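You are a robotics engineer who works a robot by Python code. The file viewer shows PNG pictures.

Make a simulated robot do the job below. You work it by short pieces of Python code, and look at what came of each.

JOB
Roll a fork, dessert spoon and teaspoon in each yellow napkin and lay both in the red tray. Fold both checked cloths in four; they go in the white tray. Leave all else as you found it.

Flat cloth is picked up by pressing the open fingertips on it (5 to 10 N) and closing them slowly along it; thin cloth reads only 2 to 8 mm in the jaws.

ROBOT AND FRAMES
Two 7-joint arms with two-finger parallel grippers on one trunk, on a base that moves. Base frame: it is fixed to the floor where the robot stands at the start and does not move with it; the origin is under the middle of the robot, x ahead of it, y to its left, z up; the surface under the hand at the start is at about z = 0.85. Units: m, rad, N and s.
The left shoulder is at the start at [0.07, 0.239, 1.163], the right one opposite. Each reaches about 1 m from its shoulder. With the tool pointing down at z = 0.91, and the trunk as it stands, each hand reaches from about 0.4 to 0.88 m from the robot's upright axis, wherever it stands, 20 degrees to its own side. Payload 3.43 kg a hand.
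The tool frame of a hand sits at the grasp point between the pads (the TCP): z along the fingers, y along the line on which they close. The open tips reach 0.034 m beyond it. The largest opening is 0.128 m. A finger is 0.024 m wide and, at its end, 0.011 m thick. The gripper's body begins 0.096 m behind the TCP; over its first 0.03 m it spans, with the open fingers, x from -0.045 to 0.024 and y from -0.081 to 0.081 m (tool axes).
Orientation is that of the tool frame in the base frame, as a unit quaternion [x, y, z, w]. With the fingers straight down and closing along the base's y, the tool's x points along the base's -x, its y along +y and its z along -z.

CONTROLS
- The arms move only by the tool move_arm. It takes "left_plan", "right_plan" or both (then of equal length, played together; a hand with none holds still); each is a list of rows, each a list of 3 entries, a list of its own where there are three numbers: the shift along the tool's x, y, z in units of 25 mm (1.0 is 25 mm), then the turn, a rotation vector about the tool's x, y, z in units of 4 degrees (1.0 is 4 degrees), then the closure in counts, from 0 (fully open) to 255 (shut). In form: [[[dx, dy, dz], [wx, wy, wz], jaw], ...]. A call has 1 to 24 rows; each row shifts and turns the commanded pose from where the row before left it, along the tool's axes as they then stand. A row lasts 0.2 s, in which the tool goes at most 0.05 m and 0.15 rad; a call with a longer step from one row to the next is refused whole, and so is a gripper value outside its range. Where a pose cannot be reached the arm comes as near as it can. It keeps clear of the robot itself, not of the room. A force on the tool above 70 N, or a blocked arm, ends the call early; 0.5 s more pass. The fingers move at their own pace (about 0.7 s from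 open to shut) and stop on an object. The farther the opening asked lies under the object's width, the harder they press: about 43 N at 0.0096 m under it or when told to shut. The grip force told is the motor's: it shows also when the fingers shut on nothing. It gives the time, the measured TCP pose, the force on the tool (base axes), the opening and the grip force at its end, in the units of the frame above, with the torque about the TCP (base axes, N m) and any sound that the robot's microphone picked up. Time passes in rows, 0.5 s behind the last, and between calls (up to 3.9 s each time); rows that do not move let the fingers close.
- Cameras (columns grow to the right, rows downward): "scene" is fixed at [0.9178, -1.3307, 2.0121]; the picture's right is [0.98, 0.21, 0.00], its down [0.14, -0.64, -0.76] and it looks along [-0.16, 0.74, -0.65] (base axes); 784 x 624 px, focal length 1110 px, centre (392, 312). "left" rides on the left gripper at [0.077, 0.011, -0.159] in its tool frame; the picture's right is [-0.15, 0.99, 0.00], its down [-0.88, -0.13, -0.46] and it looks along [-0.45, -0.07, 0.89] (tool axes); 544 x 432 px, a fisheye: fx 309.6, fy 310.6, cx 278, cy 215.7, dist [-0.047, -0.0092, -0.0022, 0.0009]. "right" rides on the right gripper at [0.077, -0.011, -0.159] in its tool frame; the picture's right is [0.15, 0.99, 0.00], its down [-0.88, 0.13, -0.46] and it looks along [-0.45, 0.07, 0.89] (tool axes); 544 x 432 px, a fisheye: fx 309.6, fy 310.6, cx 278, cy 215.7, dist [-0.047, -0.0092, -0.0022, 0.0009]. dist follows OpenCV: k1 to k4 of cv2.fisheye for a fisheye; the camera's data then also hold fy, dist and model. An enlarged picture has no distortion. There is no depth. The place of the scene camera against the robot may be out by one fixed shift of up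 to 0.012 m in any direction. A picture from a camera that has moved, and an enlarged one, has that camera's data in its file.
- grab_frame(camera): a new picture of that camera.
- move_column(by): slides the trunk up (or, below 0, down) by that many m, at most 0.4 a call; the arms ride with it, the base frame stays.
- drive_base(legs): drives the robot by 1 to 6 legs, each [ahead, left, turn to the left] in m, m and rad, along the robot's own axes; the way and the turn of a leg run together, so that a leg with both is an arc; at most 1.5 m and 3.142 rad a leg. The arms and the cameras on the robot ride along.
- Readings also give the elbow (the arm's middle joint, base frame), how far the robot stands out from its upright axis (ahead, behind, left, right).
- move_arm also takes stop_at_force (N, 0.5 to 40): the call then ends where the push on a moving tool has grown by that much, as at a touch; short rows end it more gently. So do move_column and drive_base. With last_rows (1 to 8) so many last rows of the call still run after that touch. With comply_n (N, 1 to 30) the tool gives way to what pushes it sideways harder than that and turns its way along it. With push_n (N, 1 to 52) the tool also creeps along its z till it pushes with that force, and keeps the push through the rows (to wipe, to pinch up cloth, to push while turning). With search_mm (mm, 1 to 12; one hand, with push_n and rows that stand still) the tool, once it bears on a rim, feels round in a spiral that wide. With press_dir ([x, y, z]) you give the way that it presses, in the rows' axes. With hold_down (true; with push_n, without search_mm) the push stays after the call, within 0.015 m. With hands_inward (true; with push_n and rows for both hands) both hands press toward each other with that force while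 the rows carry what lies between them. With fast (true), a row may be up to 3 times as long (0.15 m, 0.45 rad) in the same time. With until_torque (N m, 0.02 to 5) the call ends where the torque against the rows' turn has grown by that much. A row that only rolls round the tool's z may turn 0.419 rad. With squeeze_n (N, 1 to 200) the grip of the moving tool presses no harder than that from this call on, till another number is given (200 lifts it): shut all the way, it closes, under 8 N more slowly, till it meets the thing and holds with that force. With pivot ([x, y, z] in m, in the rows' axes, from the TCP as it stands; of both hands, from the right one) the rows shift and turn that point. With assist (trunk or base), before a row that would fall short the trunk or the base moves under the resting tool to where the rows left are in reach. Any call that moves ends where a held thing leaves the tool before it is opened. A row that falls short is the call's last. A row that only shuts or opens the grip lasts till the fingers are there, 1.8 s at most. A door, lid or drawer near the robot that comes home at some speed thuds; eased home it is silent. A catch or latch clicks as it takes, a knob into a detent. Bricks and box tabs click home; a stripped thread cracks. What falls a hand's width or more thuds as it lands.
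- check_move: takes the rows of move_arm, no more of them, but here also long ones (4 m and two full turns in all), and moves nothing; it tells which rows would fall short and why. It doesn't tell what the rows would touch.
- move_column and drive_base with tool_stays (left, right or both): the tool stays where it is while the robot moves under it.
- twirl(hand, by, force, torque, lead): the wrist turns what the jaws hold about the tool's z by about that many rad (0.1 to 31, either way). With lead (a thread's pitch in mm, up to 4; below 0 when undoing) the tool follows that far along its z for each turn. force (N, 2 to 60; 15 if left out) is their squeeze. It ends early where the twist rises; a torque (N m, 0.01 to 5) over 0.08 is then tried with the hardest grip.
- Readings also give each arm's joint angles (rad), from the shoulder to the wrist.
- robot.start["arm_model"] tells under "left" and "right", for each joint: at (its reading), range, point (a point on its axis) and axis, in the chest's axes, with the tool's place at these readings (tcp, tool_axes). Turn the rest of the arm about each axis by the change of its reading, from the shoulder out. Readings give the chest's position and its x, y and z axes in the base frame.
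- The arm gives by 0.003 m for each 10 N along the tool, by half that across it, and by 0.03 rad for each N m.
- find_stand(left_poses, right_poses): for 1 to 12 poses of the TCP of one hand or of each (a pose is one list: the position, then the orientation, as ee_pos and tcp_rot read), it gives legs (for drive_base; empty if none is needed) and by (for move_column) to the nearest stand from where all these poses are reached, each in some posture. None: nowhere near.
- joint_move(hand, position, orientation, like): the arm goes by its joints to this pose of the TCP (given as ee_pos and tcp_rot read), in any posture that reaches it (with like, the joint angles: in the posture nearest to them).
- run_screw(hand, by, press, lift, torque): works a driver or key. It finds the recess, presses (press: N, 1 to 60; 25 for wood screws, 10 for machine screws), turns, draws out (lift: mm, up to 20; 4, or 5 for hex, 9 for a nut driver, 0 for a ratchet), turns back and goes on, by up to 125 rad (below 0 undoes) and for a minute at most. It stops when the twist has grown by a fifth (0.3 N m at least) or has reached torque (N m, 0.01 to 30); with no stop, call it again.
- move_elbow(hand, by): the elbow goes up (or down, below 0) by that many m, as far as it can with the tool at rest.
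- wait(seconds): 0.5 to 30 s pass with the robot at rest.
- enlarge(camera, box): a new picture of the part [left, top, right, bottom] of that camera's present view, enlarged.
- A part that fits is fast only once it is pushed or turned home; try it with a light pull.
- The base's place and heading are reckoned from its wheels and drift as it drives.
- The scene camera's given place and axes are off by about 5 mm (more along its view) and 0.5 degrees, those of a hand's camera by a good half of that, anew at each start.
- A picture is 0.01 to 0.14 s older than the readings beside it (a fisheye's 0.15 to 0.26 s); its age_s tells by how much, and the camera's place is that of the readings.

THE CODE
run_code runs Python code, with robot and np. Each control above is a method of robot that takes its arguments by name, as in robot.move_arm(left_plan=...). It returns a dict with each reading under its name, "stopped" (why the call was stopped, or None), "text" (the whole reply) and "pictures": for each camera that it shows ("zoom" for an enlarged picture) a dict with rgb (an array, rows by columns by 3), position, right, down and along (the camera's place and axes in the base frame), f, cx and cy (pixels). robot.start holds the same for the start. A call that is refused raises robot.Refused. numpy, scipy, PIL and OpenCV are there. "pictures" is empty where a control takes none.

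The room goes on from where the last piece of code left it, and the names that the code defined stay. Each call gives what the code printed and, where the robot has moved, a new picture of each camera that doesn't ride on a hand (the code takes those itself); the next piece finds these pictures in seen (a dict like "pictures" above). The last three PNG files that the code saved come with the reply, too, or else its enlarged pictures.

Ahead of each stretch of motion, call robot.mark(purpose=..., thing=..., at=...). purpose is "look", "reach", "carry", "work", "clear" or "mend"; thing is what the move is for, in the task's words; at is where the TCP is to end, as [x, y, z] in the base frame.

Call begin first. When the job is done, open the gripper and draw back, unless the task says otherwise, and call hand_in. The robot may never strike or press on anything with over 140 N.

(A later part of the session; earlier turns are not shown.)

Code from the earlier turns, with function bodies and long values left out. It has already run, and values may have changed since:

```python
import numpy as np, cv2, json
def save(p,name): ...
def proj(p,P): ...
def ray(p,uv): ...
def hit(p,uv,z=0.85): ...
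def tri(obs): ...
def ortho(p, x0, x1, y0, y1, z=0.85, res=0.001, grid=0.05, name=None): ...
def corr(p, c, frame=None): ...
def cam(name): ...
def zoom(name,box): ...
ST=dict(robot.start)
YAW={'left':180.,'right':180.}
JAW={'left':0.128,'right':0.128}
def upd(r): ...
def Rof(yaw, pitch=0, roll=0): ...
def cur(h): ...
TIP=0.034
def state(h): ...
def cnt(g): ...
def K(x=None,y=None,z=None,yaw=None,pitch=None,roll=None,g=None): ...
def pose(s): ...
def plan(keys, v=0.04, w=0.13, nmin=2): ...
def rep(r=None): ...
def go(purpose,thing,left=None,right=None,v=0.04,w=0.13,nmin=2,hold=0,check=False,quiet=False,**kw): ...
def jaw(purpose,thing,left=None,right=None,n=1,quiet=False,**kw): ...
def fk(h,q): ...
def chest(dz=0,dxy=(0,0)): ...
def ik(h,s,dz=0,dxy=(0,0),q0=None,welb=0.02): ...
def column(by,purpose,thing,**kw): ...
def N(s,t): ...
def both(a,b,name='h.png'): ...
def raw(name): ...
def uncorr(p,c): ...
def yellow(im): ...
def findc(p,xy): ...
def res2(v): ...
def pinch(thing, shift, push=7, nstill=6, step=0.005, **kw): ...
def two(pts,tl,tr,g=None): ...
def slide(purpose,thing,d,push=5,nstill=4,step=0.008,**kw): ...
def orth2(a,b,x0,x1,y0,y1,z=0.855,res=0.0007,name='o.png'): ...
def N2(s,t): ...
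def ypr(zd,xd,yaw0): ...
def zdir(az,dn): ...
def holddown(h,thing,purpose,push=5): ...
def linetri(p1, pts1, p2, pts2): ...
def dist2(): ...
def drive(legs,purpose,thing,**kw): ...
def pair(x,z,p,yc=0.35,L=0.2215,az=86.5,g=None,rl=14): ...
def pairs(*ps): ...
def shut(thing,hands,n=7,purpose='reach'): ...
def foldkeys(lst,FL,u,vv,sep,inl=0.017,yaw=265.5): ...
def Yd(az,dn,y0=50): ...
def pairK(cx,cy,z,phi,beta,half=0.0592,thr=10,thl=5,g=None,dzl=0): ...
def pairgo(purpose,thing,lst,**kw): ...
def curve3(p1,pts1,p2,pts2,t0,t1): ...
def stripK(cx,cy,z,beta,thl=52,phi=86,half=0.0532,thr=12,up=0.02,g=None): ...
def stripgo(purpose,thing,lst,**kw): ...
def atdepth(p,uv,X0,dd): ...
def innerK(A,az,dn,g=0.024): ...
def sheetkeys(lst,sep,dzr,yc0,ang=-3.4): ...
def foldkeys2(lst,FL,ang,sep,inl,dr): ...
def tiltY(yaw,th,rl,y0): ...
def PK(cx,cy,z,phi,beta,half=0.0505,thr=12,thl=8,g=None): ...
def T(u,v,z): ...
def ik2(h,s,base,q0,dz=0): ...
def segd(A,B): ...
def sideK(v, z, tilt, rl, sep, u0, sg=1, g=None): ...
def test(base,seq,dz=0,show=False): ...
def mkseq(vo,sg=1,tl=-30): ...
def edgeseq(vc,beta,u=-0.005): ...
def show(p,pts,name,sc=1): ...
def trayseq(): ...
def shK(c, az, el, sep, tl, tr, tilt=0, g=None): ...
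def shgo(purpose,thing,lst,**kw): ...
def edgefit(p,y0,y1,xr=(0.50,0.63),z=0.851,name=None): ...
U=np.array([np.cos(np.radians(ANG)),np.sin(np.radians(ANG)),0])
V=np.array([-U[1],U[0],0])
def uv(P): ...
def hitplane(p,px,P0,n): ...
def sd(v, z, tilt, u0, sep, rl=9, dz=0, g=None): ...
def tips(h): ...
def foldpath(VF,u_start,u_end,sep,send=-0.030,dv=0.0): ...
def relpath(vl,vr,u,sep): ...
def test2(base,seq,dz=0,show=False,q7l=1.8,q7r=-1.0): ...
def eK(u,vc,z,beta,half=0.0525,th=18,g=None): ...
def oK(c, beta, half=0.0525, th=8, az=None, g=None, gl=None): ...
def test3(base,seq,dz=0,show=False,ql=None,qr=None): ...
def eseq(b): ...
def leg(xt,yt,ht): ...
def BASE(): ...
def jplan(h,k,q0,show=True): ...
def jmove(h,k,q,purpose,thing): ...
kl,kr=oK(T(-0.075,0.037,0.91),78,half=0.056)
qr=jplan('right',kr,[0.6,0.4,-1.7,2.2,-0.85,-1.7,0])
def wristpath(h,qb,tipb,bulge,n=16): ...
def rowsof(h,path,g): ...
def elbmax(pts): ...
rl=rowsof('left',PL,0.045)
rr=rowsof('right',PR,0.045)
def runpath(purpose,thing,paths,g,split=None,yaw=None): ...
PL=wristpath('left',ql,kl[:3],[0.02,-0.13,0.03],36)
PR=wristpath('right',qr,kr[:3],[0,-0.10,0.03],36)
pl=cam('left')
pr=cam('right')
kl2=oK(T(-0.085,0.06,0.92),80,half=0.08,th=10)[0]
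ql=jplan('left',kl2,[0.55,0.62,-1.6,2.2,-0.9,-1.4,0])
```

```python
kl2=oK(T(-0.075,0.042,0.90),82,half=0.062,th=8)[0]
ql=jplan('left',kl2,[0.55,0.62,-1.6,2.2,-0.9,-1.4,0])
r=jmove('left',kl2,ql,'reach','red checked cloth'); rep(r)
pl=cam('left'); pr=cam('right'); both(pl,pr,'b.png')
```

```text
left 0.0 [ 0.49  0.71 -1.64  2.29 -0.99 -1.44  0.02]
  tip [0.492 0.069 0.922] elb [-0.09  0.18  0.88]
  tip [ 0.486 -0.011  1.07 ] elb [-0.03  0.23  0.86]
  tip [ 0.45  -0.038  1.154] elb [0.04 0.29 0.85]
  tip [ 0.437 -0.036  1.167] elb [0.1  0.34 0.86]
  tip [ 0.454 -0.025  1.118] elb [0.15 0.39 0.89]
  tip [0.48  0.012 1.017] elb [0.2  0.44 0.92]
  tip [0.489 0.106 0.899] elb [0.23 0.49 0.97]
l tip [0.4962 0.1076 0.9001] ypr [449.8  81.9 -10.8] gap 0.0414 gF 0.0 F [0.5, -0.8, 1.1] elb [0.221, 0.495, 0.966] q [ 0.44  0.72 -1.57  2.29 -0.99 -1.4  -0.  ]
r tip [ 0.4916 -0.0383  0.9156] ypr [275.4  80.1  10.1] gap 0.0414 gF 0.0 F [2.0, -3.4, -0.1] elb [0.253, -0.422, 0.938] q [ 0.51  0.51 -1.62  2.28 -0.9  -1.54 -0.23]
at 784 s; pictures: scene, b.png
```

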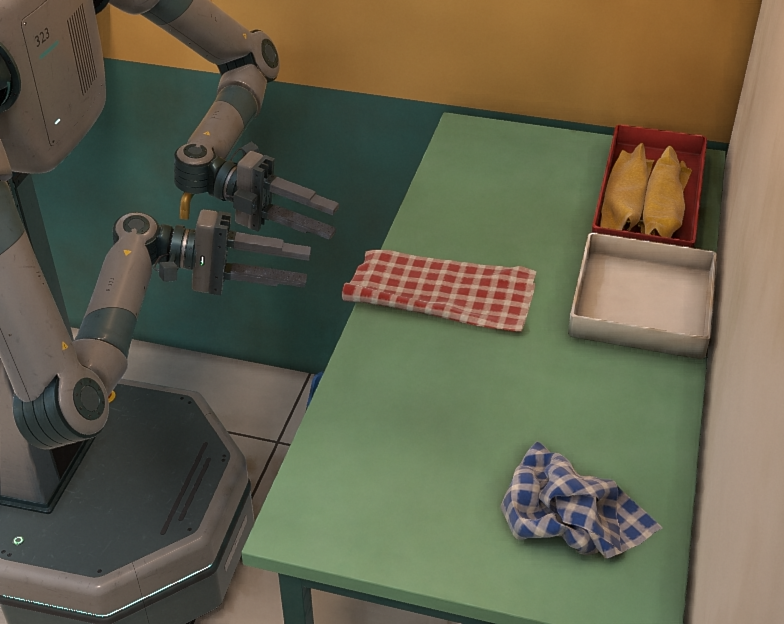

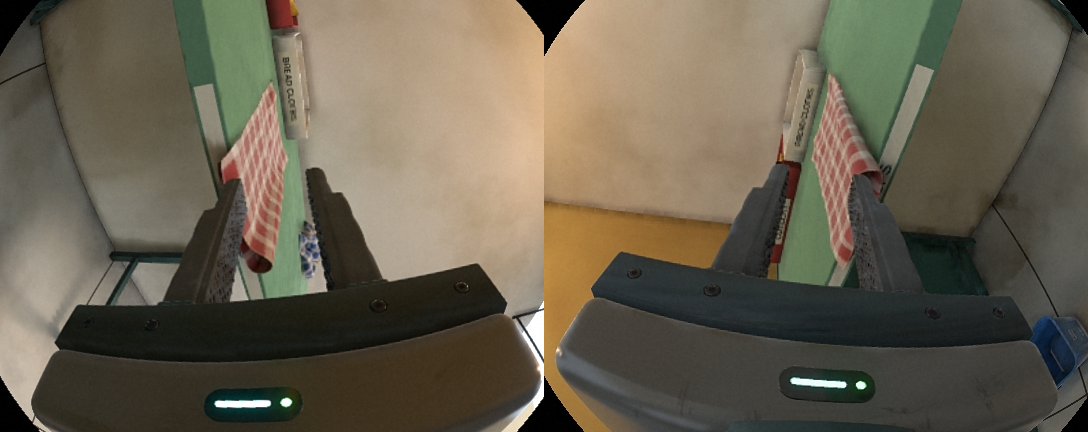

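```python
def ogo(purpose,thing,lst,**kw):
    ks=[oK(**a) if isinstance(a,dict) else oK(*a) for a in lst]
    return go(purpose,thing,left=[k[0] for k in ks],right=[k[1] for k in ks],**kw)
ogo('reach','red checked cloth',[dict(c=T(-0.05,0.037,0.85),beta=92,half=0.055,g=0.05)],v=0.03,hold=1)
pl=cam('left'); pr=cam('right'); 
zl=zoom('left',[200,110,360,290]); zr=zoom('right',[200,110,360,290]); both(zl,zr,'a.png'); both(pl,pr,'b.png')
```

```text
left joints allow a turn about the tool's z of: [3.491, -2.793] | right joints allow a turn about the tool's z of: [2.967, -3.316]
l tip [0.521  0.0946 0.8499] ypr [449.8  92.  -11.4] gap 0.0484 gF 0.1 F [0.6, -0.7, 0.8] elb [0.219, 0.467, 0.945] q [ 0.41  0.64 -1.59  1.97 -1.26 -1.32  0.23]
r tip [ 0.5161 -0.0159  0.8493] ypr [270.1  91.9   4.8] gap 0.0484 gF 0.0 F [2.4, -2.6, -0.1] elb [0.237, -0.371, 0.907] q [ 0.44  0.38 -1.64  1.87 -1.2  -1.51  0.1 ]
at 786 s; pictures: scene, a.png, b.png
```

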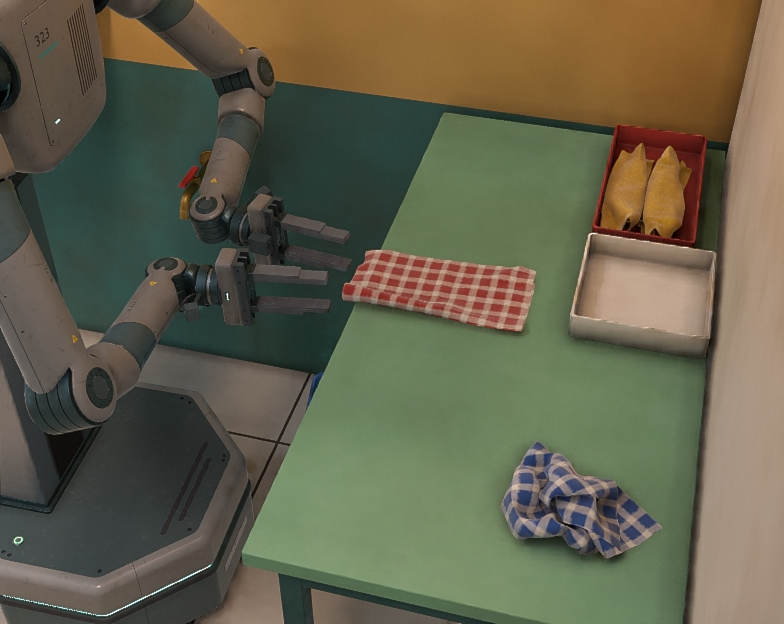

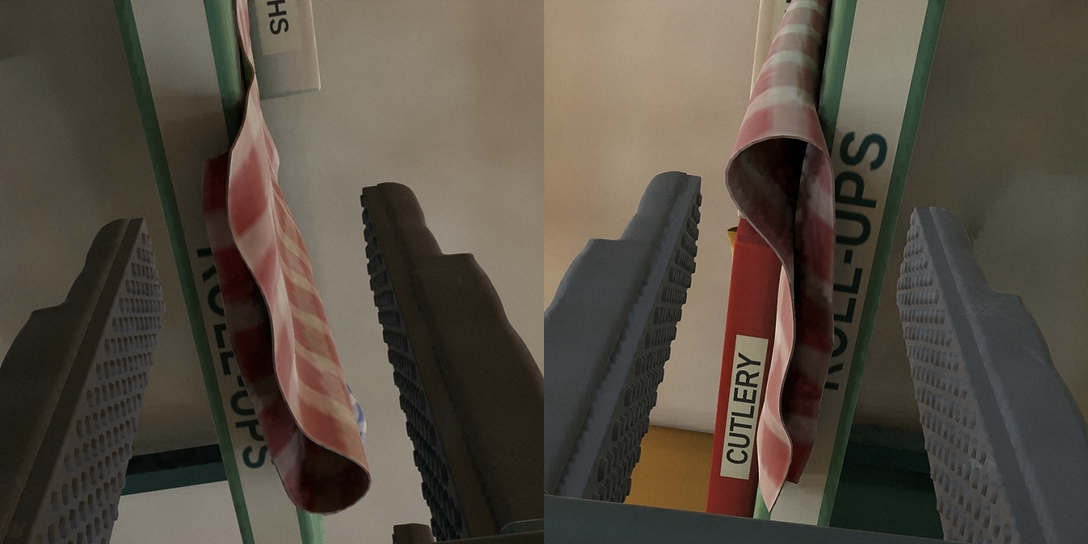

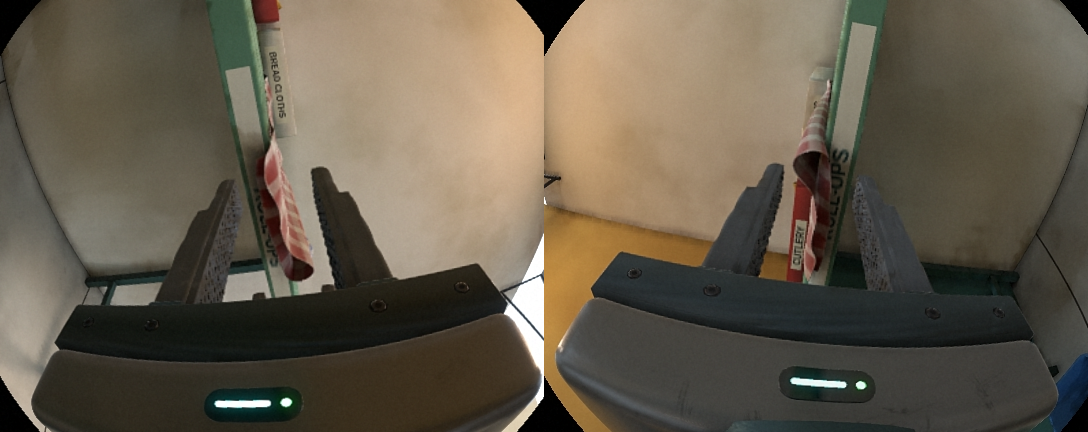

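```python
for n_,a,b in [('bottom corner',(208,158),(243,482)),('bottom corner b',(208,158),(254,482)),('top corner',(229,152),(226,512)),('spine',(335,513),(232,136)),('tube top',(369,478),(184,175)),('S',(258,469),(333,133))]:
    c=tri([(zl,a),(zr,b)]); print(n_,np.round(uv(c[0]),4),np.round(c[1],4))
pts=[(206,165),(203,210),(212,270),(228,330),(250,400),(272,460),(290,495)]
zr_b=[(254,482),(268,440),(280,380),(287,300),(290,230),(289,180),(280,148)]
print(np.round([uv(p) for p in curve3(zl,pts,zr,zr_b,0.18,0.34)],4))
pts=[(229,160),(229,220),(245,270),(268,310),(278,370),(300,425)]
zr_t=[(226,512),(238,485),(247,450),(236,415),(243,370),(250,320),(245,280),(220,235),(195,200)]
print(np.round([uv(p) for p in curve3(zl,pts,zr,zr_t,0.18,0.34)],4))
```

```text
bottom corner [-0.0108  0.0996  0.8386] [0.0004 0.0004]
bottom corner b [-0.0102  0.0993  0.8367] [0.0015 0.0015]
top corner [-0.0208  0.1047  0.8441] [0.0005 0.0005]
spine [-0.0214 -0.0313  0.8577] [0.0004 0.0004]
tube top [-0.0204 -0.0181  0.8697] [0.0005 0.0005]
S [ 8.000e-04 -2.730e-02  8.318e-01] [0.0007 0.0007]
[[ 0.0633  0.0642  0.8311]
 [ 0.0172  0.0703  0.8312]
 [-0.0197  0.0705  0.8338]
 [-0.0379  0.0624  0.8365]
 [-0.0149  0.0182  0.8362]
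 [-0.017  -0.0068  0.8395]
 [-0.018  -0.0231  0.8432]]
[[ 0.0066  0.0903  0.8427]
 [-0.0252  0.088   0.8415]
 [-0.0408  0.0817  0.8441]
 [ 0.004   0.0383  0.8461]
 [-0.0126  0.0266  0.8465]
 [-0.0199  0.0092  0.8506]]
at 786 s; pictures: none, as the robot has not moved
```

```python
def eg(ul,ur,zl_,zr_,gl,gr,vl=0.086,vr=-0.023,beta=93):
    l=oK(T(ul,vl-0.055,zl_),beta,0.055,g=gl)[0]; r=oK(T(ur,vr+0.055,zr_),beta,0.055,g=gr)[1]; return l,r
def ego(purpose,thing,lst,**kw): return go(purpose,thing,left=[k[0] for k in lst],right=[k[1] for k in lst],**kw)
ego('reach','red checked cloth',[eg(-0.03,-0.03,0.850,0.853,0.05,0.05),eg(-0.0035,-0.0035,0.850,0.853,0.05,0.05)],v=0.012,quiet=True)
ego('reach','red checked cloth',[eg(-0.0035,-0.0035,0.854,0.857,0.042,0.044),eg(-0.0065,-0.0035,0.858,0.861,0.034,0.036),eg(-0.0065,-0.0035,0.862,0.864,0.026,0.030)],v=0.004,hold=1)
zl=zoom('left',[220,130,340,270]); zr=zoom('right',[220,120,340,260]); both(zl,zr,'a.png')
```

```text
left joints allow a turn about the tool's z of: [3.665, -2.967] | right joints allow a turn about the tool's z of: [2.967, -3.491]
l tip [0.5645 0.0869 0.8623] ypr [450.2  93.  -10.8] gap 0.0265 gF 0.2 F [0.9, -0.7, 0.1] elb [0.243, 0.456, 0.949] q [ 0.47  0.61 -1.55  1.93 -1.2  -1.28  0.23]
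r tip [ 0.5608 -0.0226  0.8634] ypr [270.2  92.8   5.2] gap 0.029 gF 0.1 F [1.5, -3.0, -0.4] elb [0.261, -0.377, 0.921] q [ 0.5   0.4  -1.61  1.84 -1.14 -1.44  0.13]
at 789 s; pictures: scene, a.png
```

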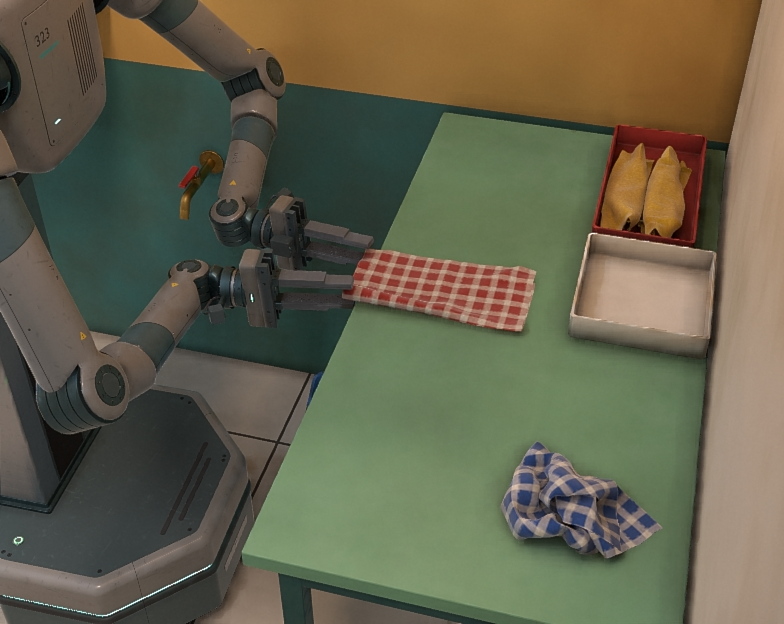

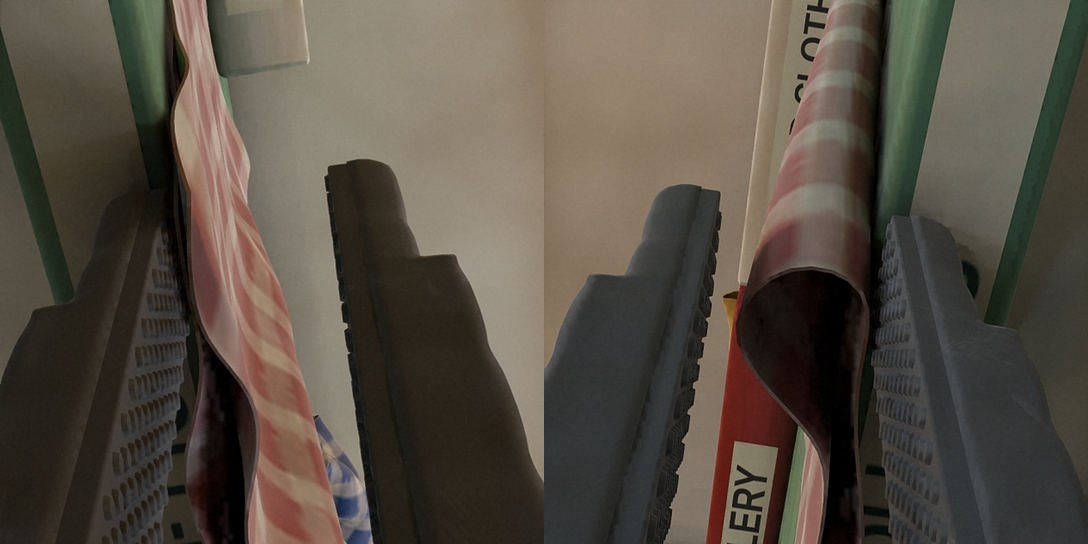

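```python
zl=zoom('left',[230,155,300,245]); zs=zoom('scene',[320,225,410,320])
p,R=cur('left'); t=p+TIP*R[:,2]; lo=t-[0,0,0.01325]
show(zl,[lo+R[:,0]*a-R[:,2]*b for a in(0.012,-0.012) for b in (0,0.01,0.02)],'a.png'); save(zs,'b.png')
```

```text
at 789 s; pictures: a.png, b.png
```

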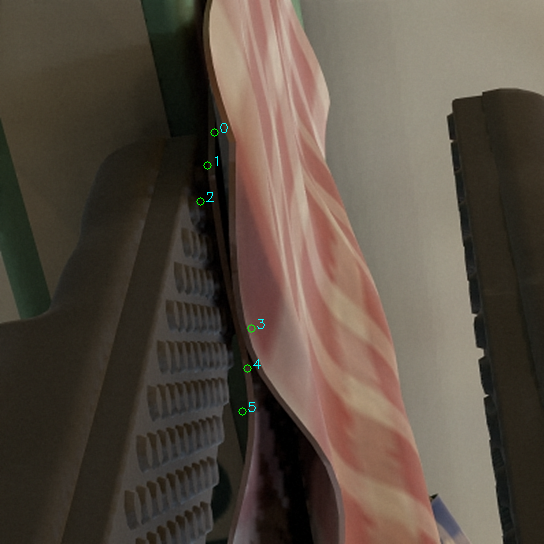

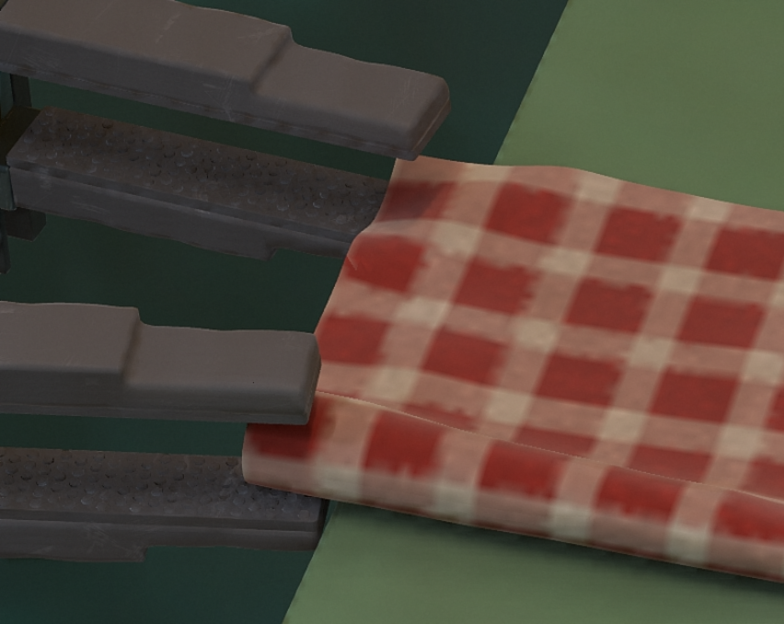

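```python
ego('reach','red checked cloth',[eg(-0.0028,-0.003,0.862,0.864,0.026,0.029),eg(-0.0028,-0.003,0.857,0.858,0.014,0.014)],v=0.003,quiet=True)
ego('reach','red checked cloth',[eg(-0.0028,-0.003,0.8545,0.8545,0.0,0.0)],nmin=2,hold=3)
zl=zoom('left',[220,130,340,270]); zr=zoom('right',[220,120,340,260]); both(zl,zr,'a.png'); zs=zoom('scene',[320,225,410,320]); save(zs,'b.png')
```

```text
left joints allow a turn about the tool's z of: [3.665, -2.793] | right joints allow a turn about the tool's z of: [2.967, -3.491]
l tip [0.5674 0.0859 0.8547] ypr [450.1  93.1 -11. ] gap 0.0022 gF 42.6 F [0.9, -0.9, 0.7] elb [0.242, 0.453, 0.9469] q [ 0.47  0.6  -1.55  1.9  -1.21 -1.27  0.25]
r tip [ 0.5617 -0.0228  0.8545] ypr [270.2  93.    5. ] gap 0.0022 gF 42.5 F [1.4, -3.0, -0.3] elb [0.258, -0.375, 0.919] q [ 0.49  0.39 -1.6   1.82 -1.16 -1.44  0.15]
at 792 s; pictures: scene, a.png, b.png
```

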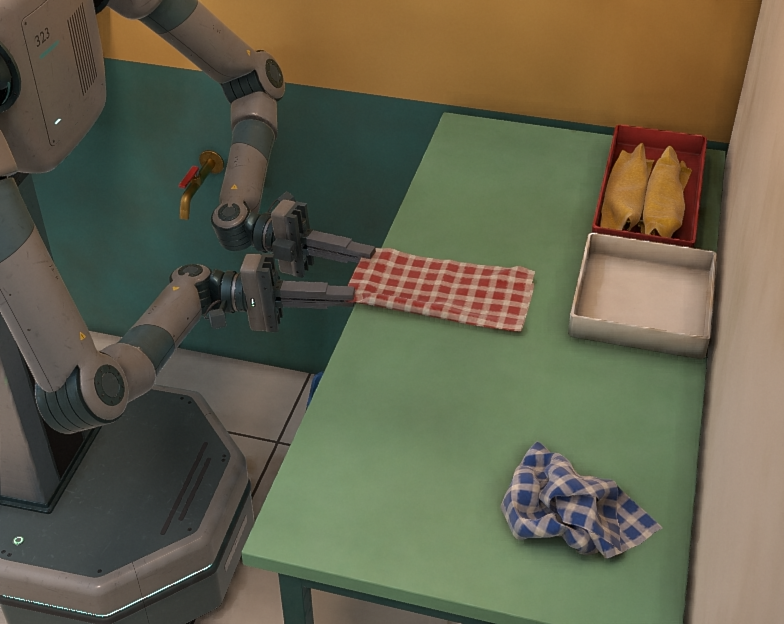

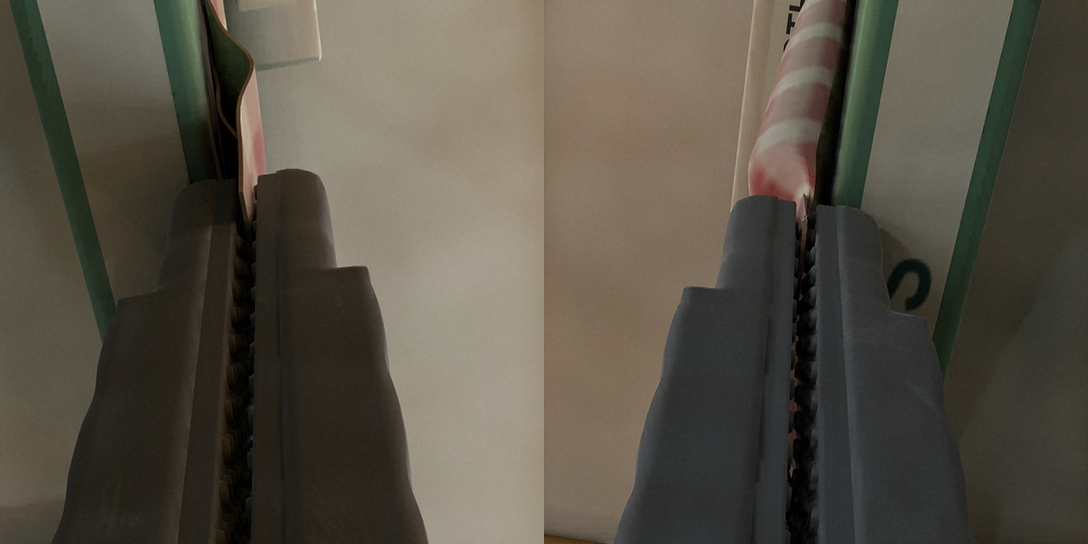

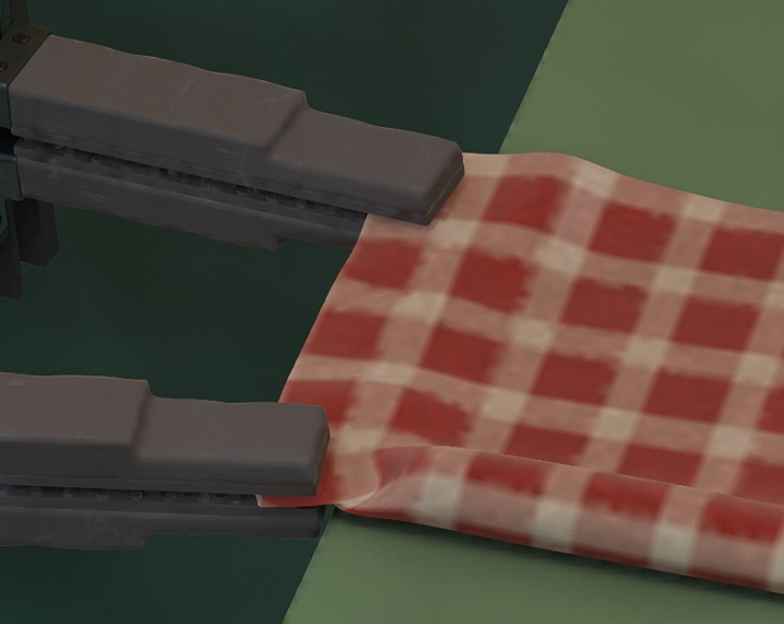

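```python
lst=[dict(c=T(0.0,0.0315,0.885),beta=90,half=0.0545),dict(c=T(0.035,0.0315,0.97),beta=72,half=0.0545),dict(c=T(0.10,0.0315,1.07),beta=54,half=0.0545),dict(c=T(0.15,0.0315,1.15),beta=42,half=0.0545)]
ogo('carry','red checked cloth',lst,v=0.03,check=True)
ogo('carry','red checked cloth',lst,v=0.03,hold=3)
pl=cam('left'); pr=cam('right'); both(pl,pr,'b.png'); zs=zoom('scene',[370,70,570,290]); save(zs,'a.png')
```

```text
14 rows; every row is in reach
left joints allow a turn about the tool's z of: [2.793, -3.84] | right joints allow a turn about the tool's z of: [3.665, -3.491]
l tip [0.7209 0.0784 1.1503] ypr [447.9  41.8 -10.3] gap 0.0022 gF 42.2 F [-0.1, -0.4, 0.7] elb [0.455, 0.415, 1.196] q [ 1.31  0.5  -1.01  1.97  0.84 -1.66 -0.47]
r tip [ 0.7152 -0.0309  1.1499] ypr [267.9  42.4   6.2] gap 0.0022 gF 43.1 F [1.5, -1.3, 0.7] elb [0.469, -0.335, 1.162] q [ 1.24  0.28 -0.92  1.91  0.66 -1.85 -0.45]
at 797 s; pictures: scene, b.png, a.png
```

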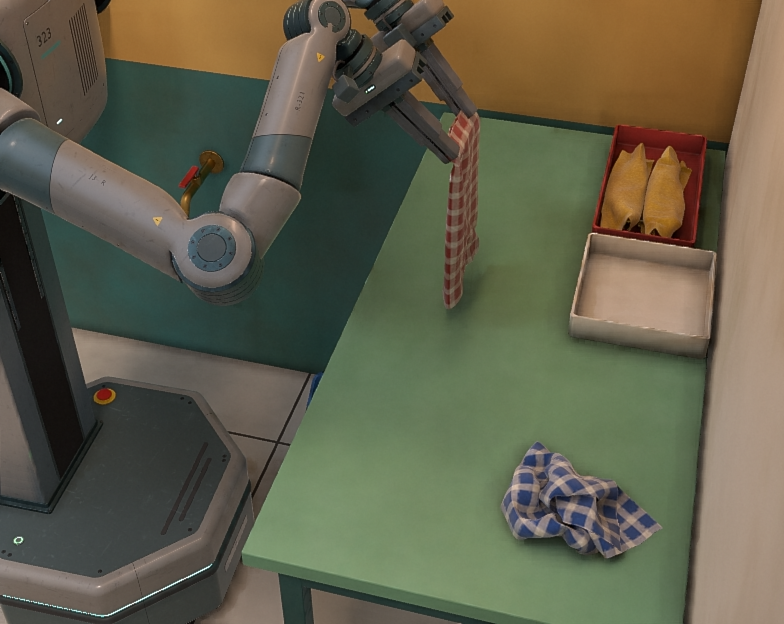

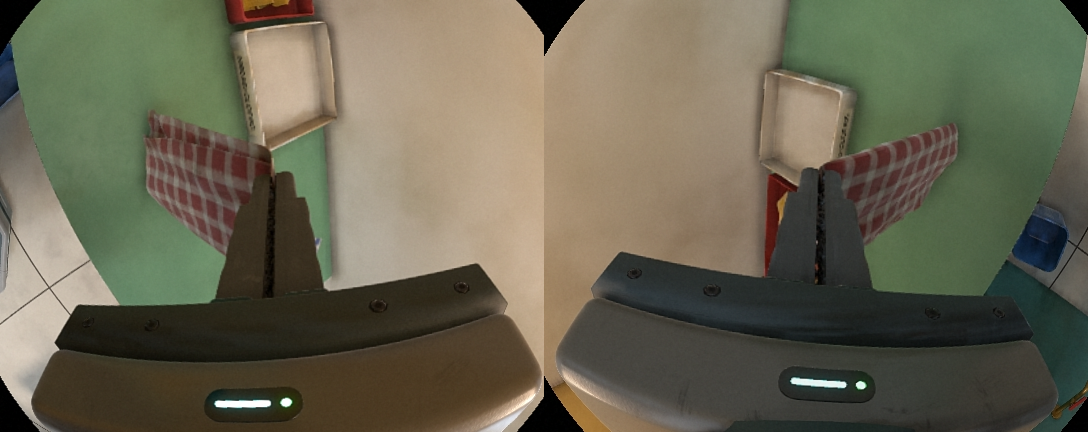

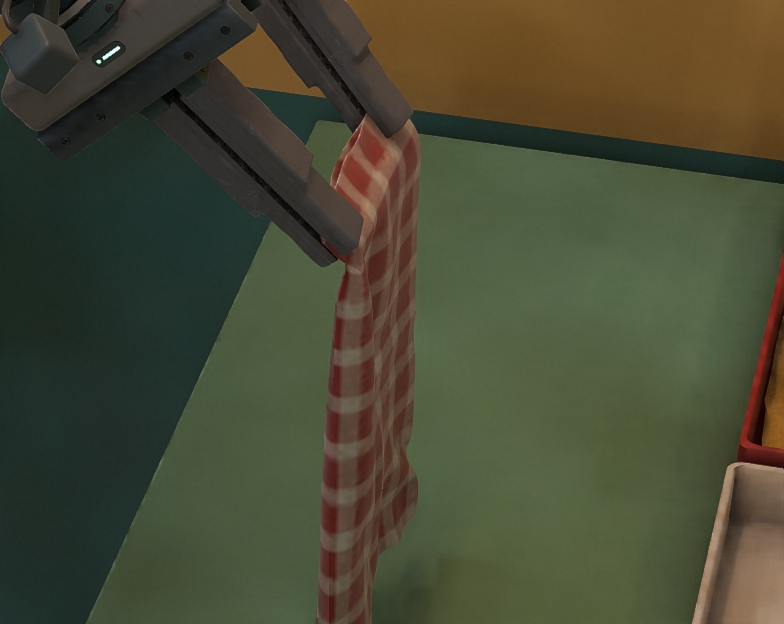

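```python
zl=zoom('left',[125,90,285,250]); zr=zoom('right',[280,100,440,260]); both(zl,zr,'a.png'); zs=zoom('scene',[410,215,520,325]); save(zs,'b.png')
orth2(pl,pr,0.86,1.16,-0.10,0.22,z=0.894,res=0.0006,name='o.png')
```

```text
at 797 s; pictures: a.png, b.png, o.png
```

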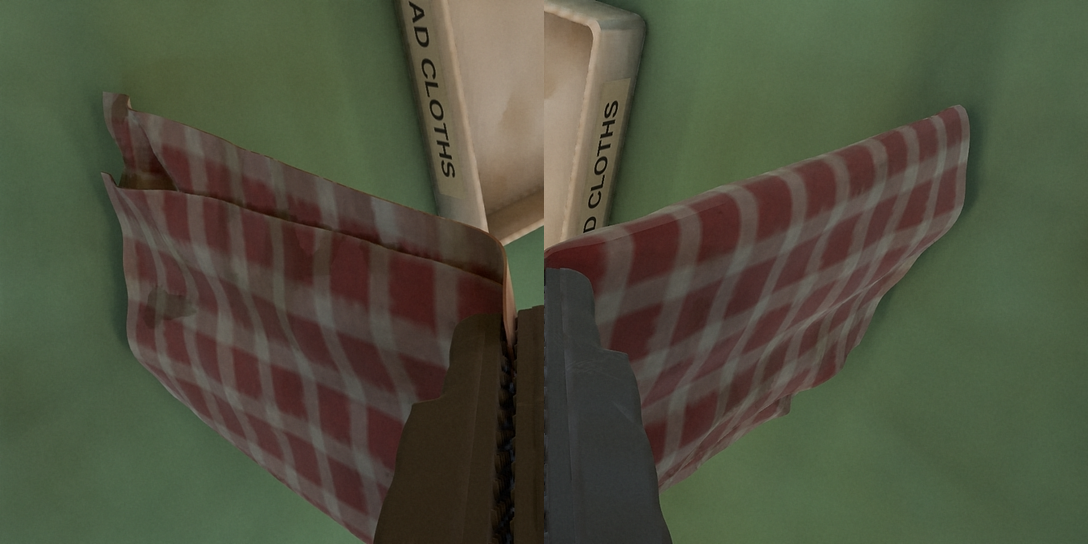

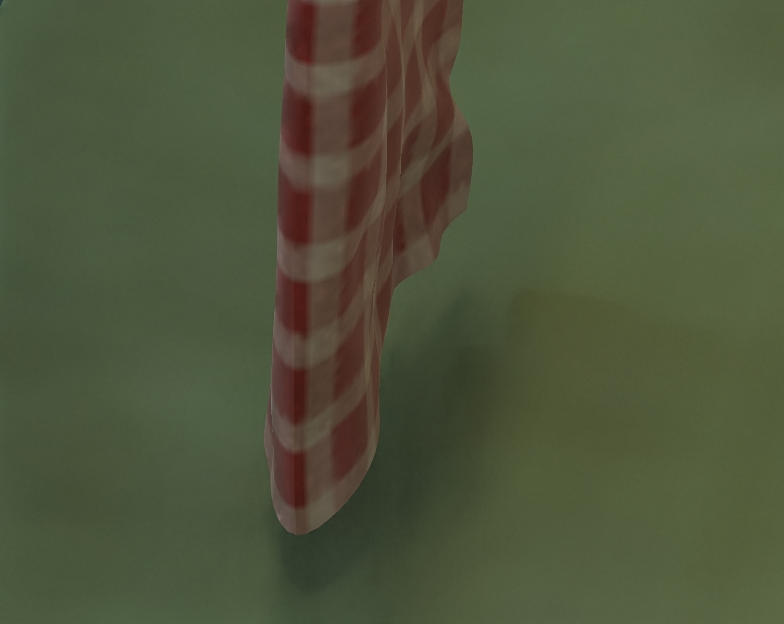

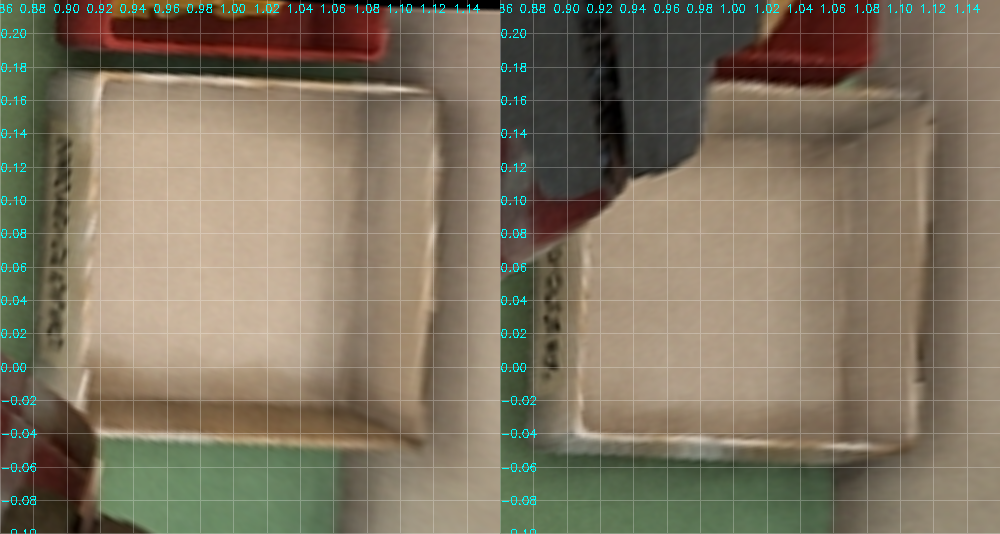

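```python
print('bottom',tri([(zl,(103,173)),(zr,(245,413))]))
for z_ in (0.875,0.885): print(z_,np.round(uv(hit(zl,(103,173),z_)),4),np.round(uv(hit(zl,(104,92),z_)),4),np.round(uv(hit(zr,(420,108),z_)),4))
print('top',tri([(zl,(104,92)),(zs,(466,208))]), tri([(zl,(128,95)),(zs,(472,135))]))
print('spine',tri([(zr,(420,107)),(zs,(300,534))]))
```

```text
bottom (array([0.71663583, 0.093744  , 0.93963891]), [np.float64(0.006848202884594063), np.float64(0.006848202884594049)])
0.875 [0.1566 0.0862 0.875 ] [0.1702 0.1169 0.875 ] [ 0.1508 -0.0359  0.875 ]
0.885 [0.1538 0.0887 0.885 ] [0.1671 0.1187 0.885 ] [ 0.1481 -0.0381  0.885 ]
top (array([0.74257911, 0.10809573, 0.87553607]), [np.float64(0.0006132421074761337), np.float64(0.0006132421074763588)]) (array([0.7430329 , 0.10905891, 0.90165281]), [np.float64(0.000555913533941855), np.float64(0.000555913533941706)])
spine (array([ 0.71788194, -0.0424022 ,  0.87182557]), [np.float64(0.002204883123583905), np.float64(0.002204883123583932)])
at 797 s; pictures: none, as the robot has not moved
```

```python
TC=np.array([1.016,0.063,0]); 
def TT(s,w,z): return TC+U*s+V*w+[0,0,z]
fw=[(-0.12,1.135,42),(-0.07,1.118,42),(-0.015,1.085,42),(0.025,1.03,42),(0.052,0.985,42),(0.015,0.965,42),(-0.045,0.88,42)]
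seq=[oK(TT(s,0,z),b,0.0545) for s,z,b in fw]
qa=np.array(ST['left_joint angles']); qb=np.array(ST['right_joint angles'])
print(test3((0.175,-0.085,10),seq,0,show=True,ql=qa,qr=qb))
drive([leg(0.175,-0.085,np.radians(10))],'carry','red checked cloth')
pl=cam('left'); pr=cam('right'); both(pl,pr,'b.png'); orth2(pl,pr,0.86,1.16,-0.10,0.22,z=0.894,res=0.0006,name='o.png')
```

```text
0 0.0 0.0 0.118 [ 1.24  0.5  -0.94  1.84  0.9  -1.51 -0.77] [ 1.26  0.23 -1.02  1.84  0.59 -1.9  -0.27] [0.54 0.41 1.17] [ 0.7  -0.31  1.17]
1 0.0 0.0 0.118 [ 1.23  0.43 -0.94  1.66  0.86 -1.44 -0.87] [ 1.24  0.24 -1.    1.7   0.55 -1.78 -0.37] [0.56 0.38 1.17] [ 0.7  -0.31  1.16]
2 0.0 0.0 0.118 [ 1.22  0.34 -0.94  1.44  0.82 -1.32 -0.99] [ 1.22  0.22 -0.99  1.52  0.51 -1.62 -0.47] [0.57 0.35 1.16] [ 0.7  -0.31  1.15]
3 0.0 0.0 0.118 [ 1.18  0.26 -0.94  1.23  0.78 -1.19 -1.09] [ 1.17  0.2  -1.    1.36  0.46 -1.46 -0.53] [0.58 0.32 1.14] [ 0.69 -0.3   1.13]
4 0.0 0.0 0.118 [ 1.15  0.2  -0.93  1.06  0.77 -1.07 -1.18] [ 1.13  0.18 -1.    1.21  0.43 -1.32 -0.57] [0.59 0.29 1.13] [ 0.69 -0.29  1.12]
5 0.0 0.0 0.118 [ 1.09  0.28 -0.97  1.24  0.74 -1.1  -1.08] [ 1.09  0.22 -1.05  1.36  0.41 -1.38 -0.48] [0.56 0.32 1.1 ] [ 0.68 -0.3   1.1 ]
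6 0.0 0.0 0.118 [ 0.93  0.38 -1.03  1.42  0.63 -1.04 -0.95] [ 0.96  0.26 -1.16  1.48  0.31 -1.36 -0.32] [0.52 0.35 1.05] [ 0.65 -0.33  1.05]
0.0
l tip [0.8694 0.119  1.1508] ypr [455.6  42.6  -3. ] gap 0.0022 gF 43.1 F [-0.1, -0.5, 1.0] elb [0.548, 0.401, 1.198] q [ 1.32  0.5  -1.01  1.96  0.85 -1.66 -0.48]
r tip [0.8836 0.0101 1.1503] ypr [275.7  41.1  13.3] gap 0.0022 gF 43.1 F [2.1, -1.1, 0.4] elb [0.697, -0.333, 1.161] q [ 1.24  0.27 -0.92  1.92  0.66 -1.85 -0.45]
[0.1737, -0.0875, 0.169]
at 801 s; pictures: scene, b.png, o.png
```

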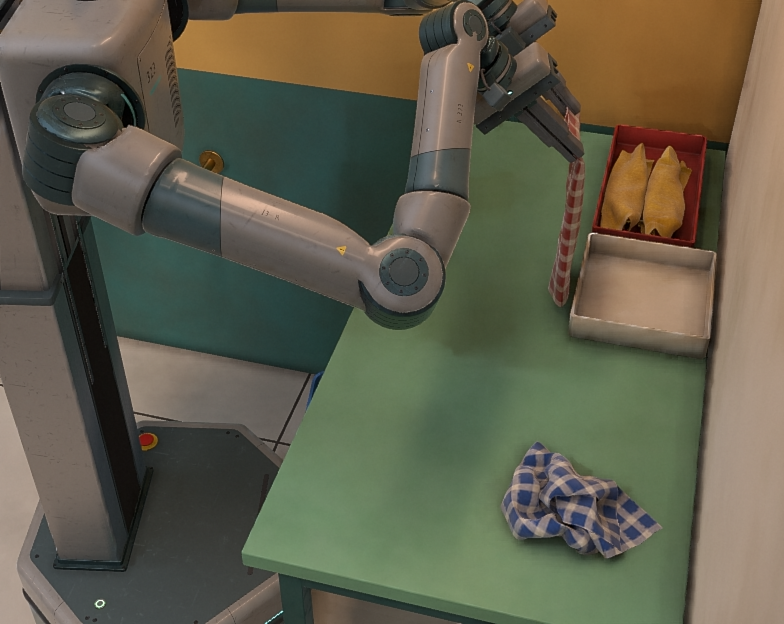

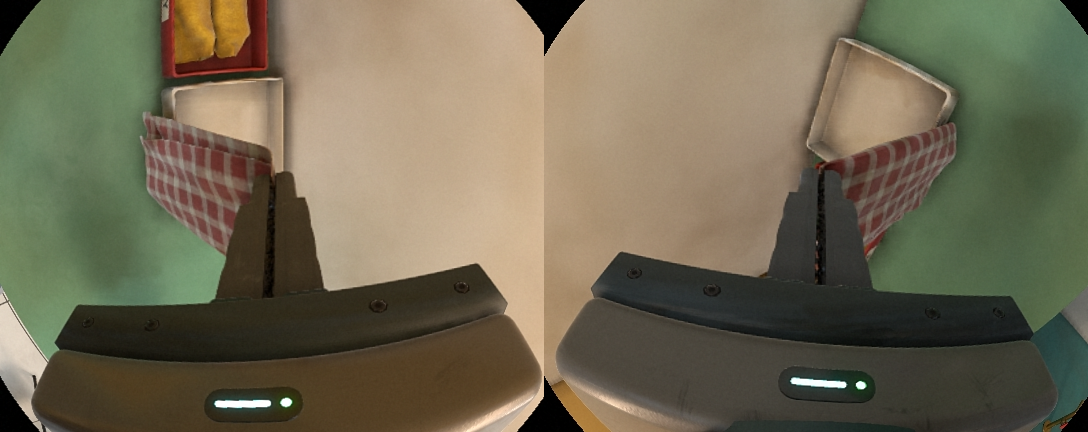

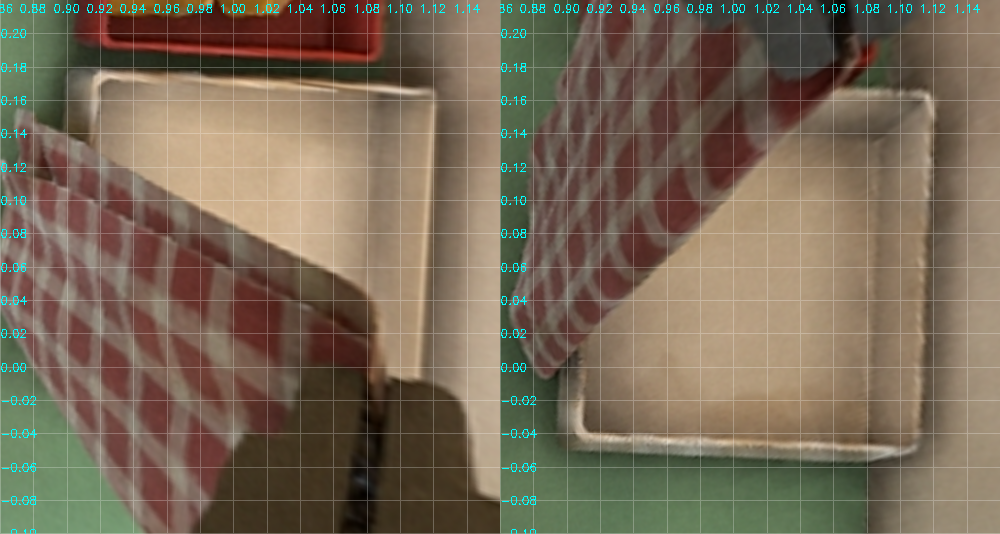

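```python
TC=np.array([1.014,0.0625,0]); W0=-0.008
fw=[(-0.125,1.135,42),(-0.07,1.118,42),(-0.015,1.082,42),(0.025,1.03,42),(0.052,0.985,42)]
ogo('carry','red checked cloth',[dict(c=TT(s,W0,z),beta=b,half=0.0545) for s,z,b in fw],v=0.018,hold=3)
pl=cam('left'); pr=cam('right'); both(pl,pr,'b.png'); zs=zoom('scene',[550,190,740,380]); save(zs,'a.png'); orth2(pl,pr,0.88,1.14,-0.07,0.19,z=0.86,res=0.0005,name='o.png')
```

```text
left joints allow a turn about the tool's z of: [2.094, -4.887] | right joints allow a turn about the tool's z of: [3.84, -2.967]
l tip [1.0691 0.1057 0.9843] ypr [447.6  41.6 -10. ] gap 0.0022 gF 43.1 F [0.2, -0.1, 0.8] elb [0.585, 0.3, 1.146] q [ 1.21  0.24 -1.08  1.09  0.84 -1.02 -1.09]
r tip [ 1.0628 -0.0029  0.9843] ypr [267.7  42.3   6.1] gap 0.0022 gF 42.9 F [1.7, -1.9, 0.5] elb [0.688, -0.309, 1.133] q [ 1.18  0.22 -1.11  1.25  0.5  -1.31 -0.49]
at 806 s; pictures: scene, b.png, a.png, o.png
```

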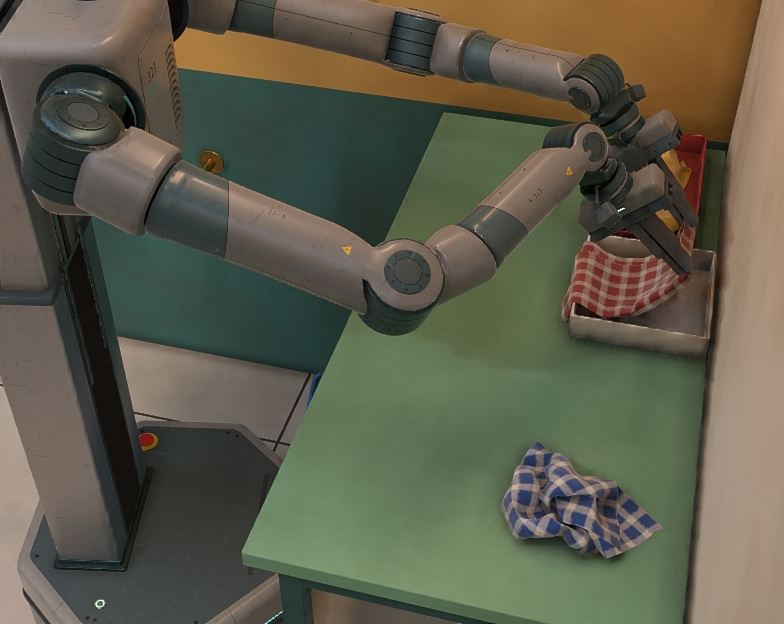

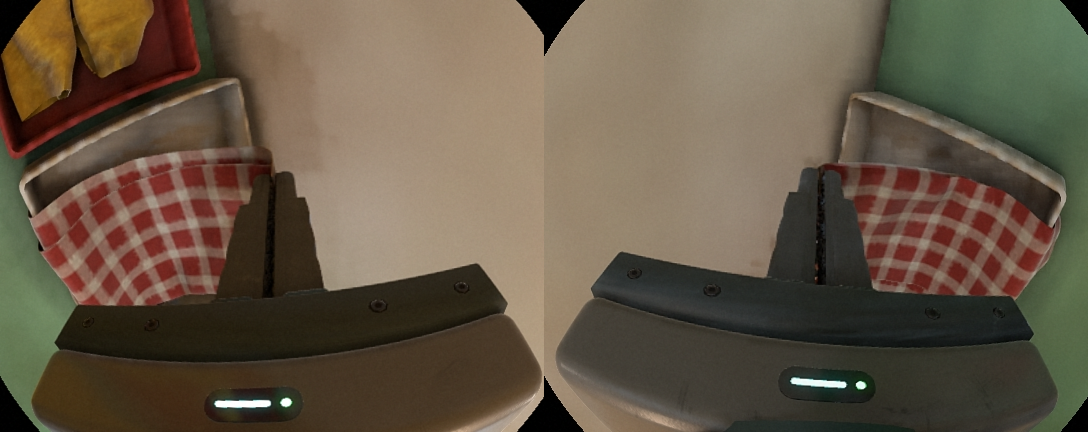

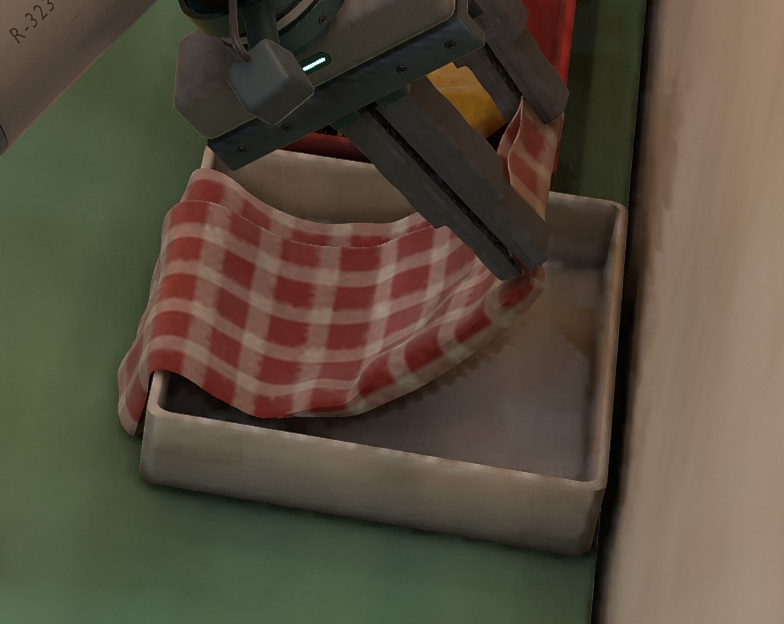

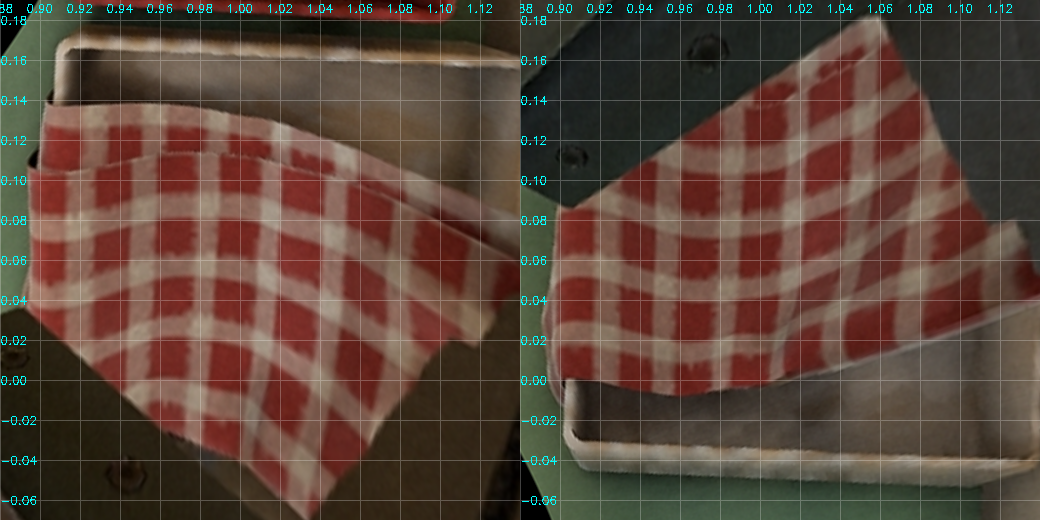

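```python
ogo('carry','red checked cloth',[dict(c=TT(0.082,W0,1.025),beta=44,half=0.0545)],v=0.01,hold=4)
pl=cam('left'); pr=cam('right'); both(pl,pr,'b.png'); zs=zoom('scene',[550,190,740,380]); save(zs,'a.png')
```

```text
left joints allow a turn about the tool's z of: [1.92, -4.887] | right joints allow a turn about the tool's z of: [4.189, -2.793]
l tip [1.0978 0.1053 1.0248] ypr [448.   43.7  -9.7] gap 0.0022 gF 43.3 F [0.0, -0.3, 0.7] elb [0.6, 0.281, 1.172] q [ 1.28  0.19 -1.06  0.98  0.86 -1.01 -1.14]
r tip [ 1.0929 -0.0038  1.0257] ypr [267.9  43.9   6.1] gap 0.0022 gF 43.4 F [1.5, -0.6, 0.2] elb [0.697, -0.296, 1.16] q [ 1.25  0.2  -1.09  1.16  0.52 -1.28 -0.56]
at 809 s; pictures: scene, b.png, a.png
```

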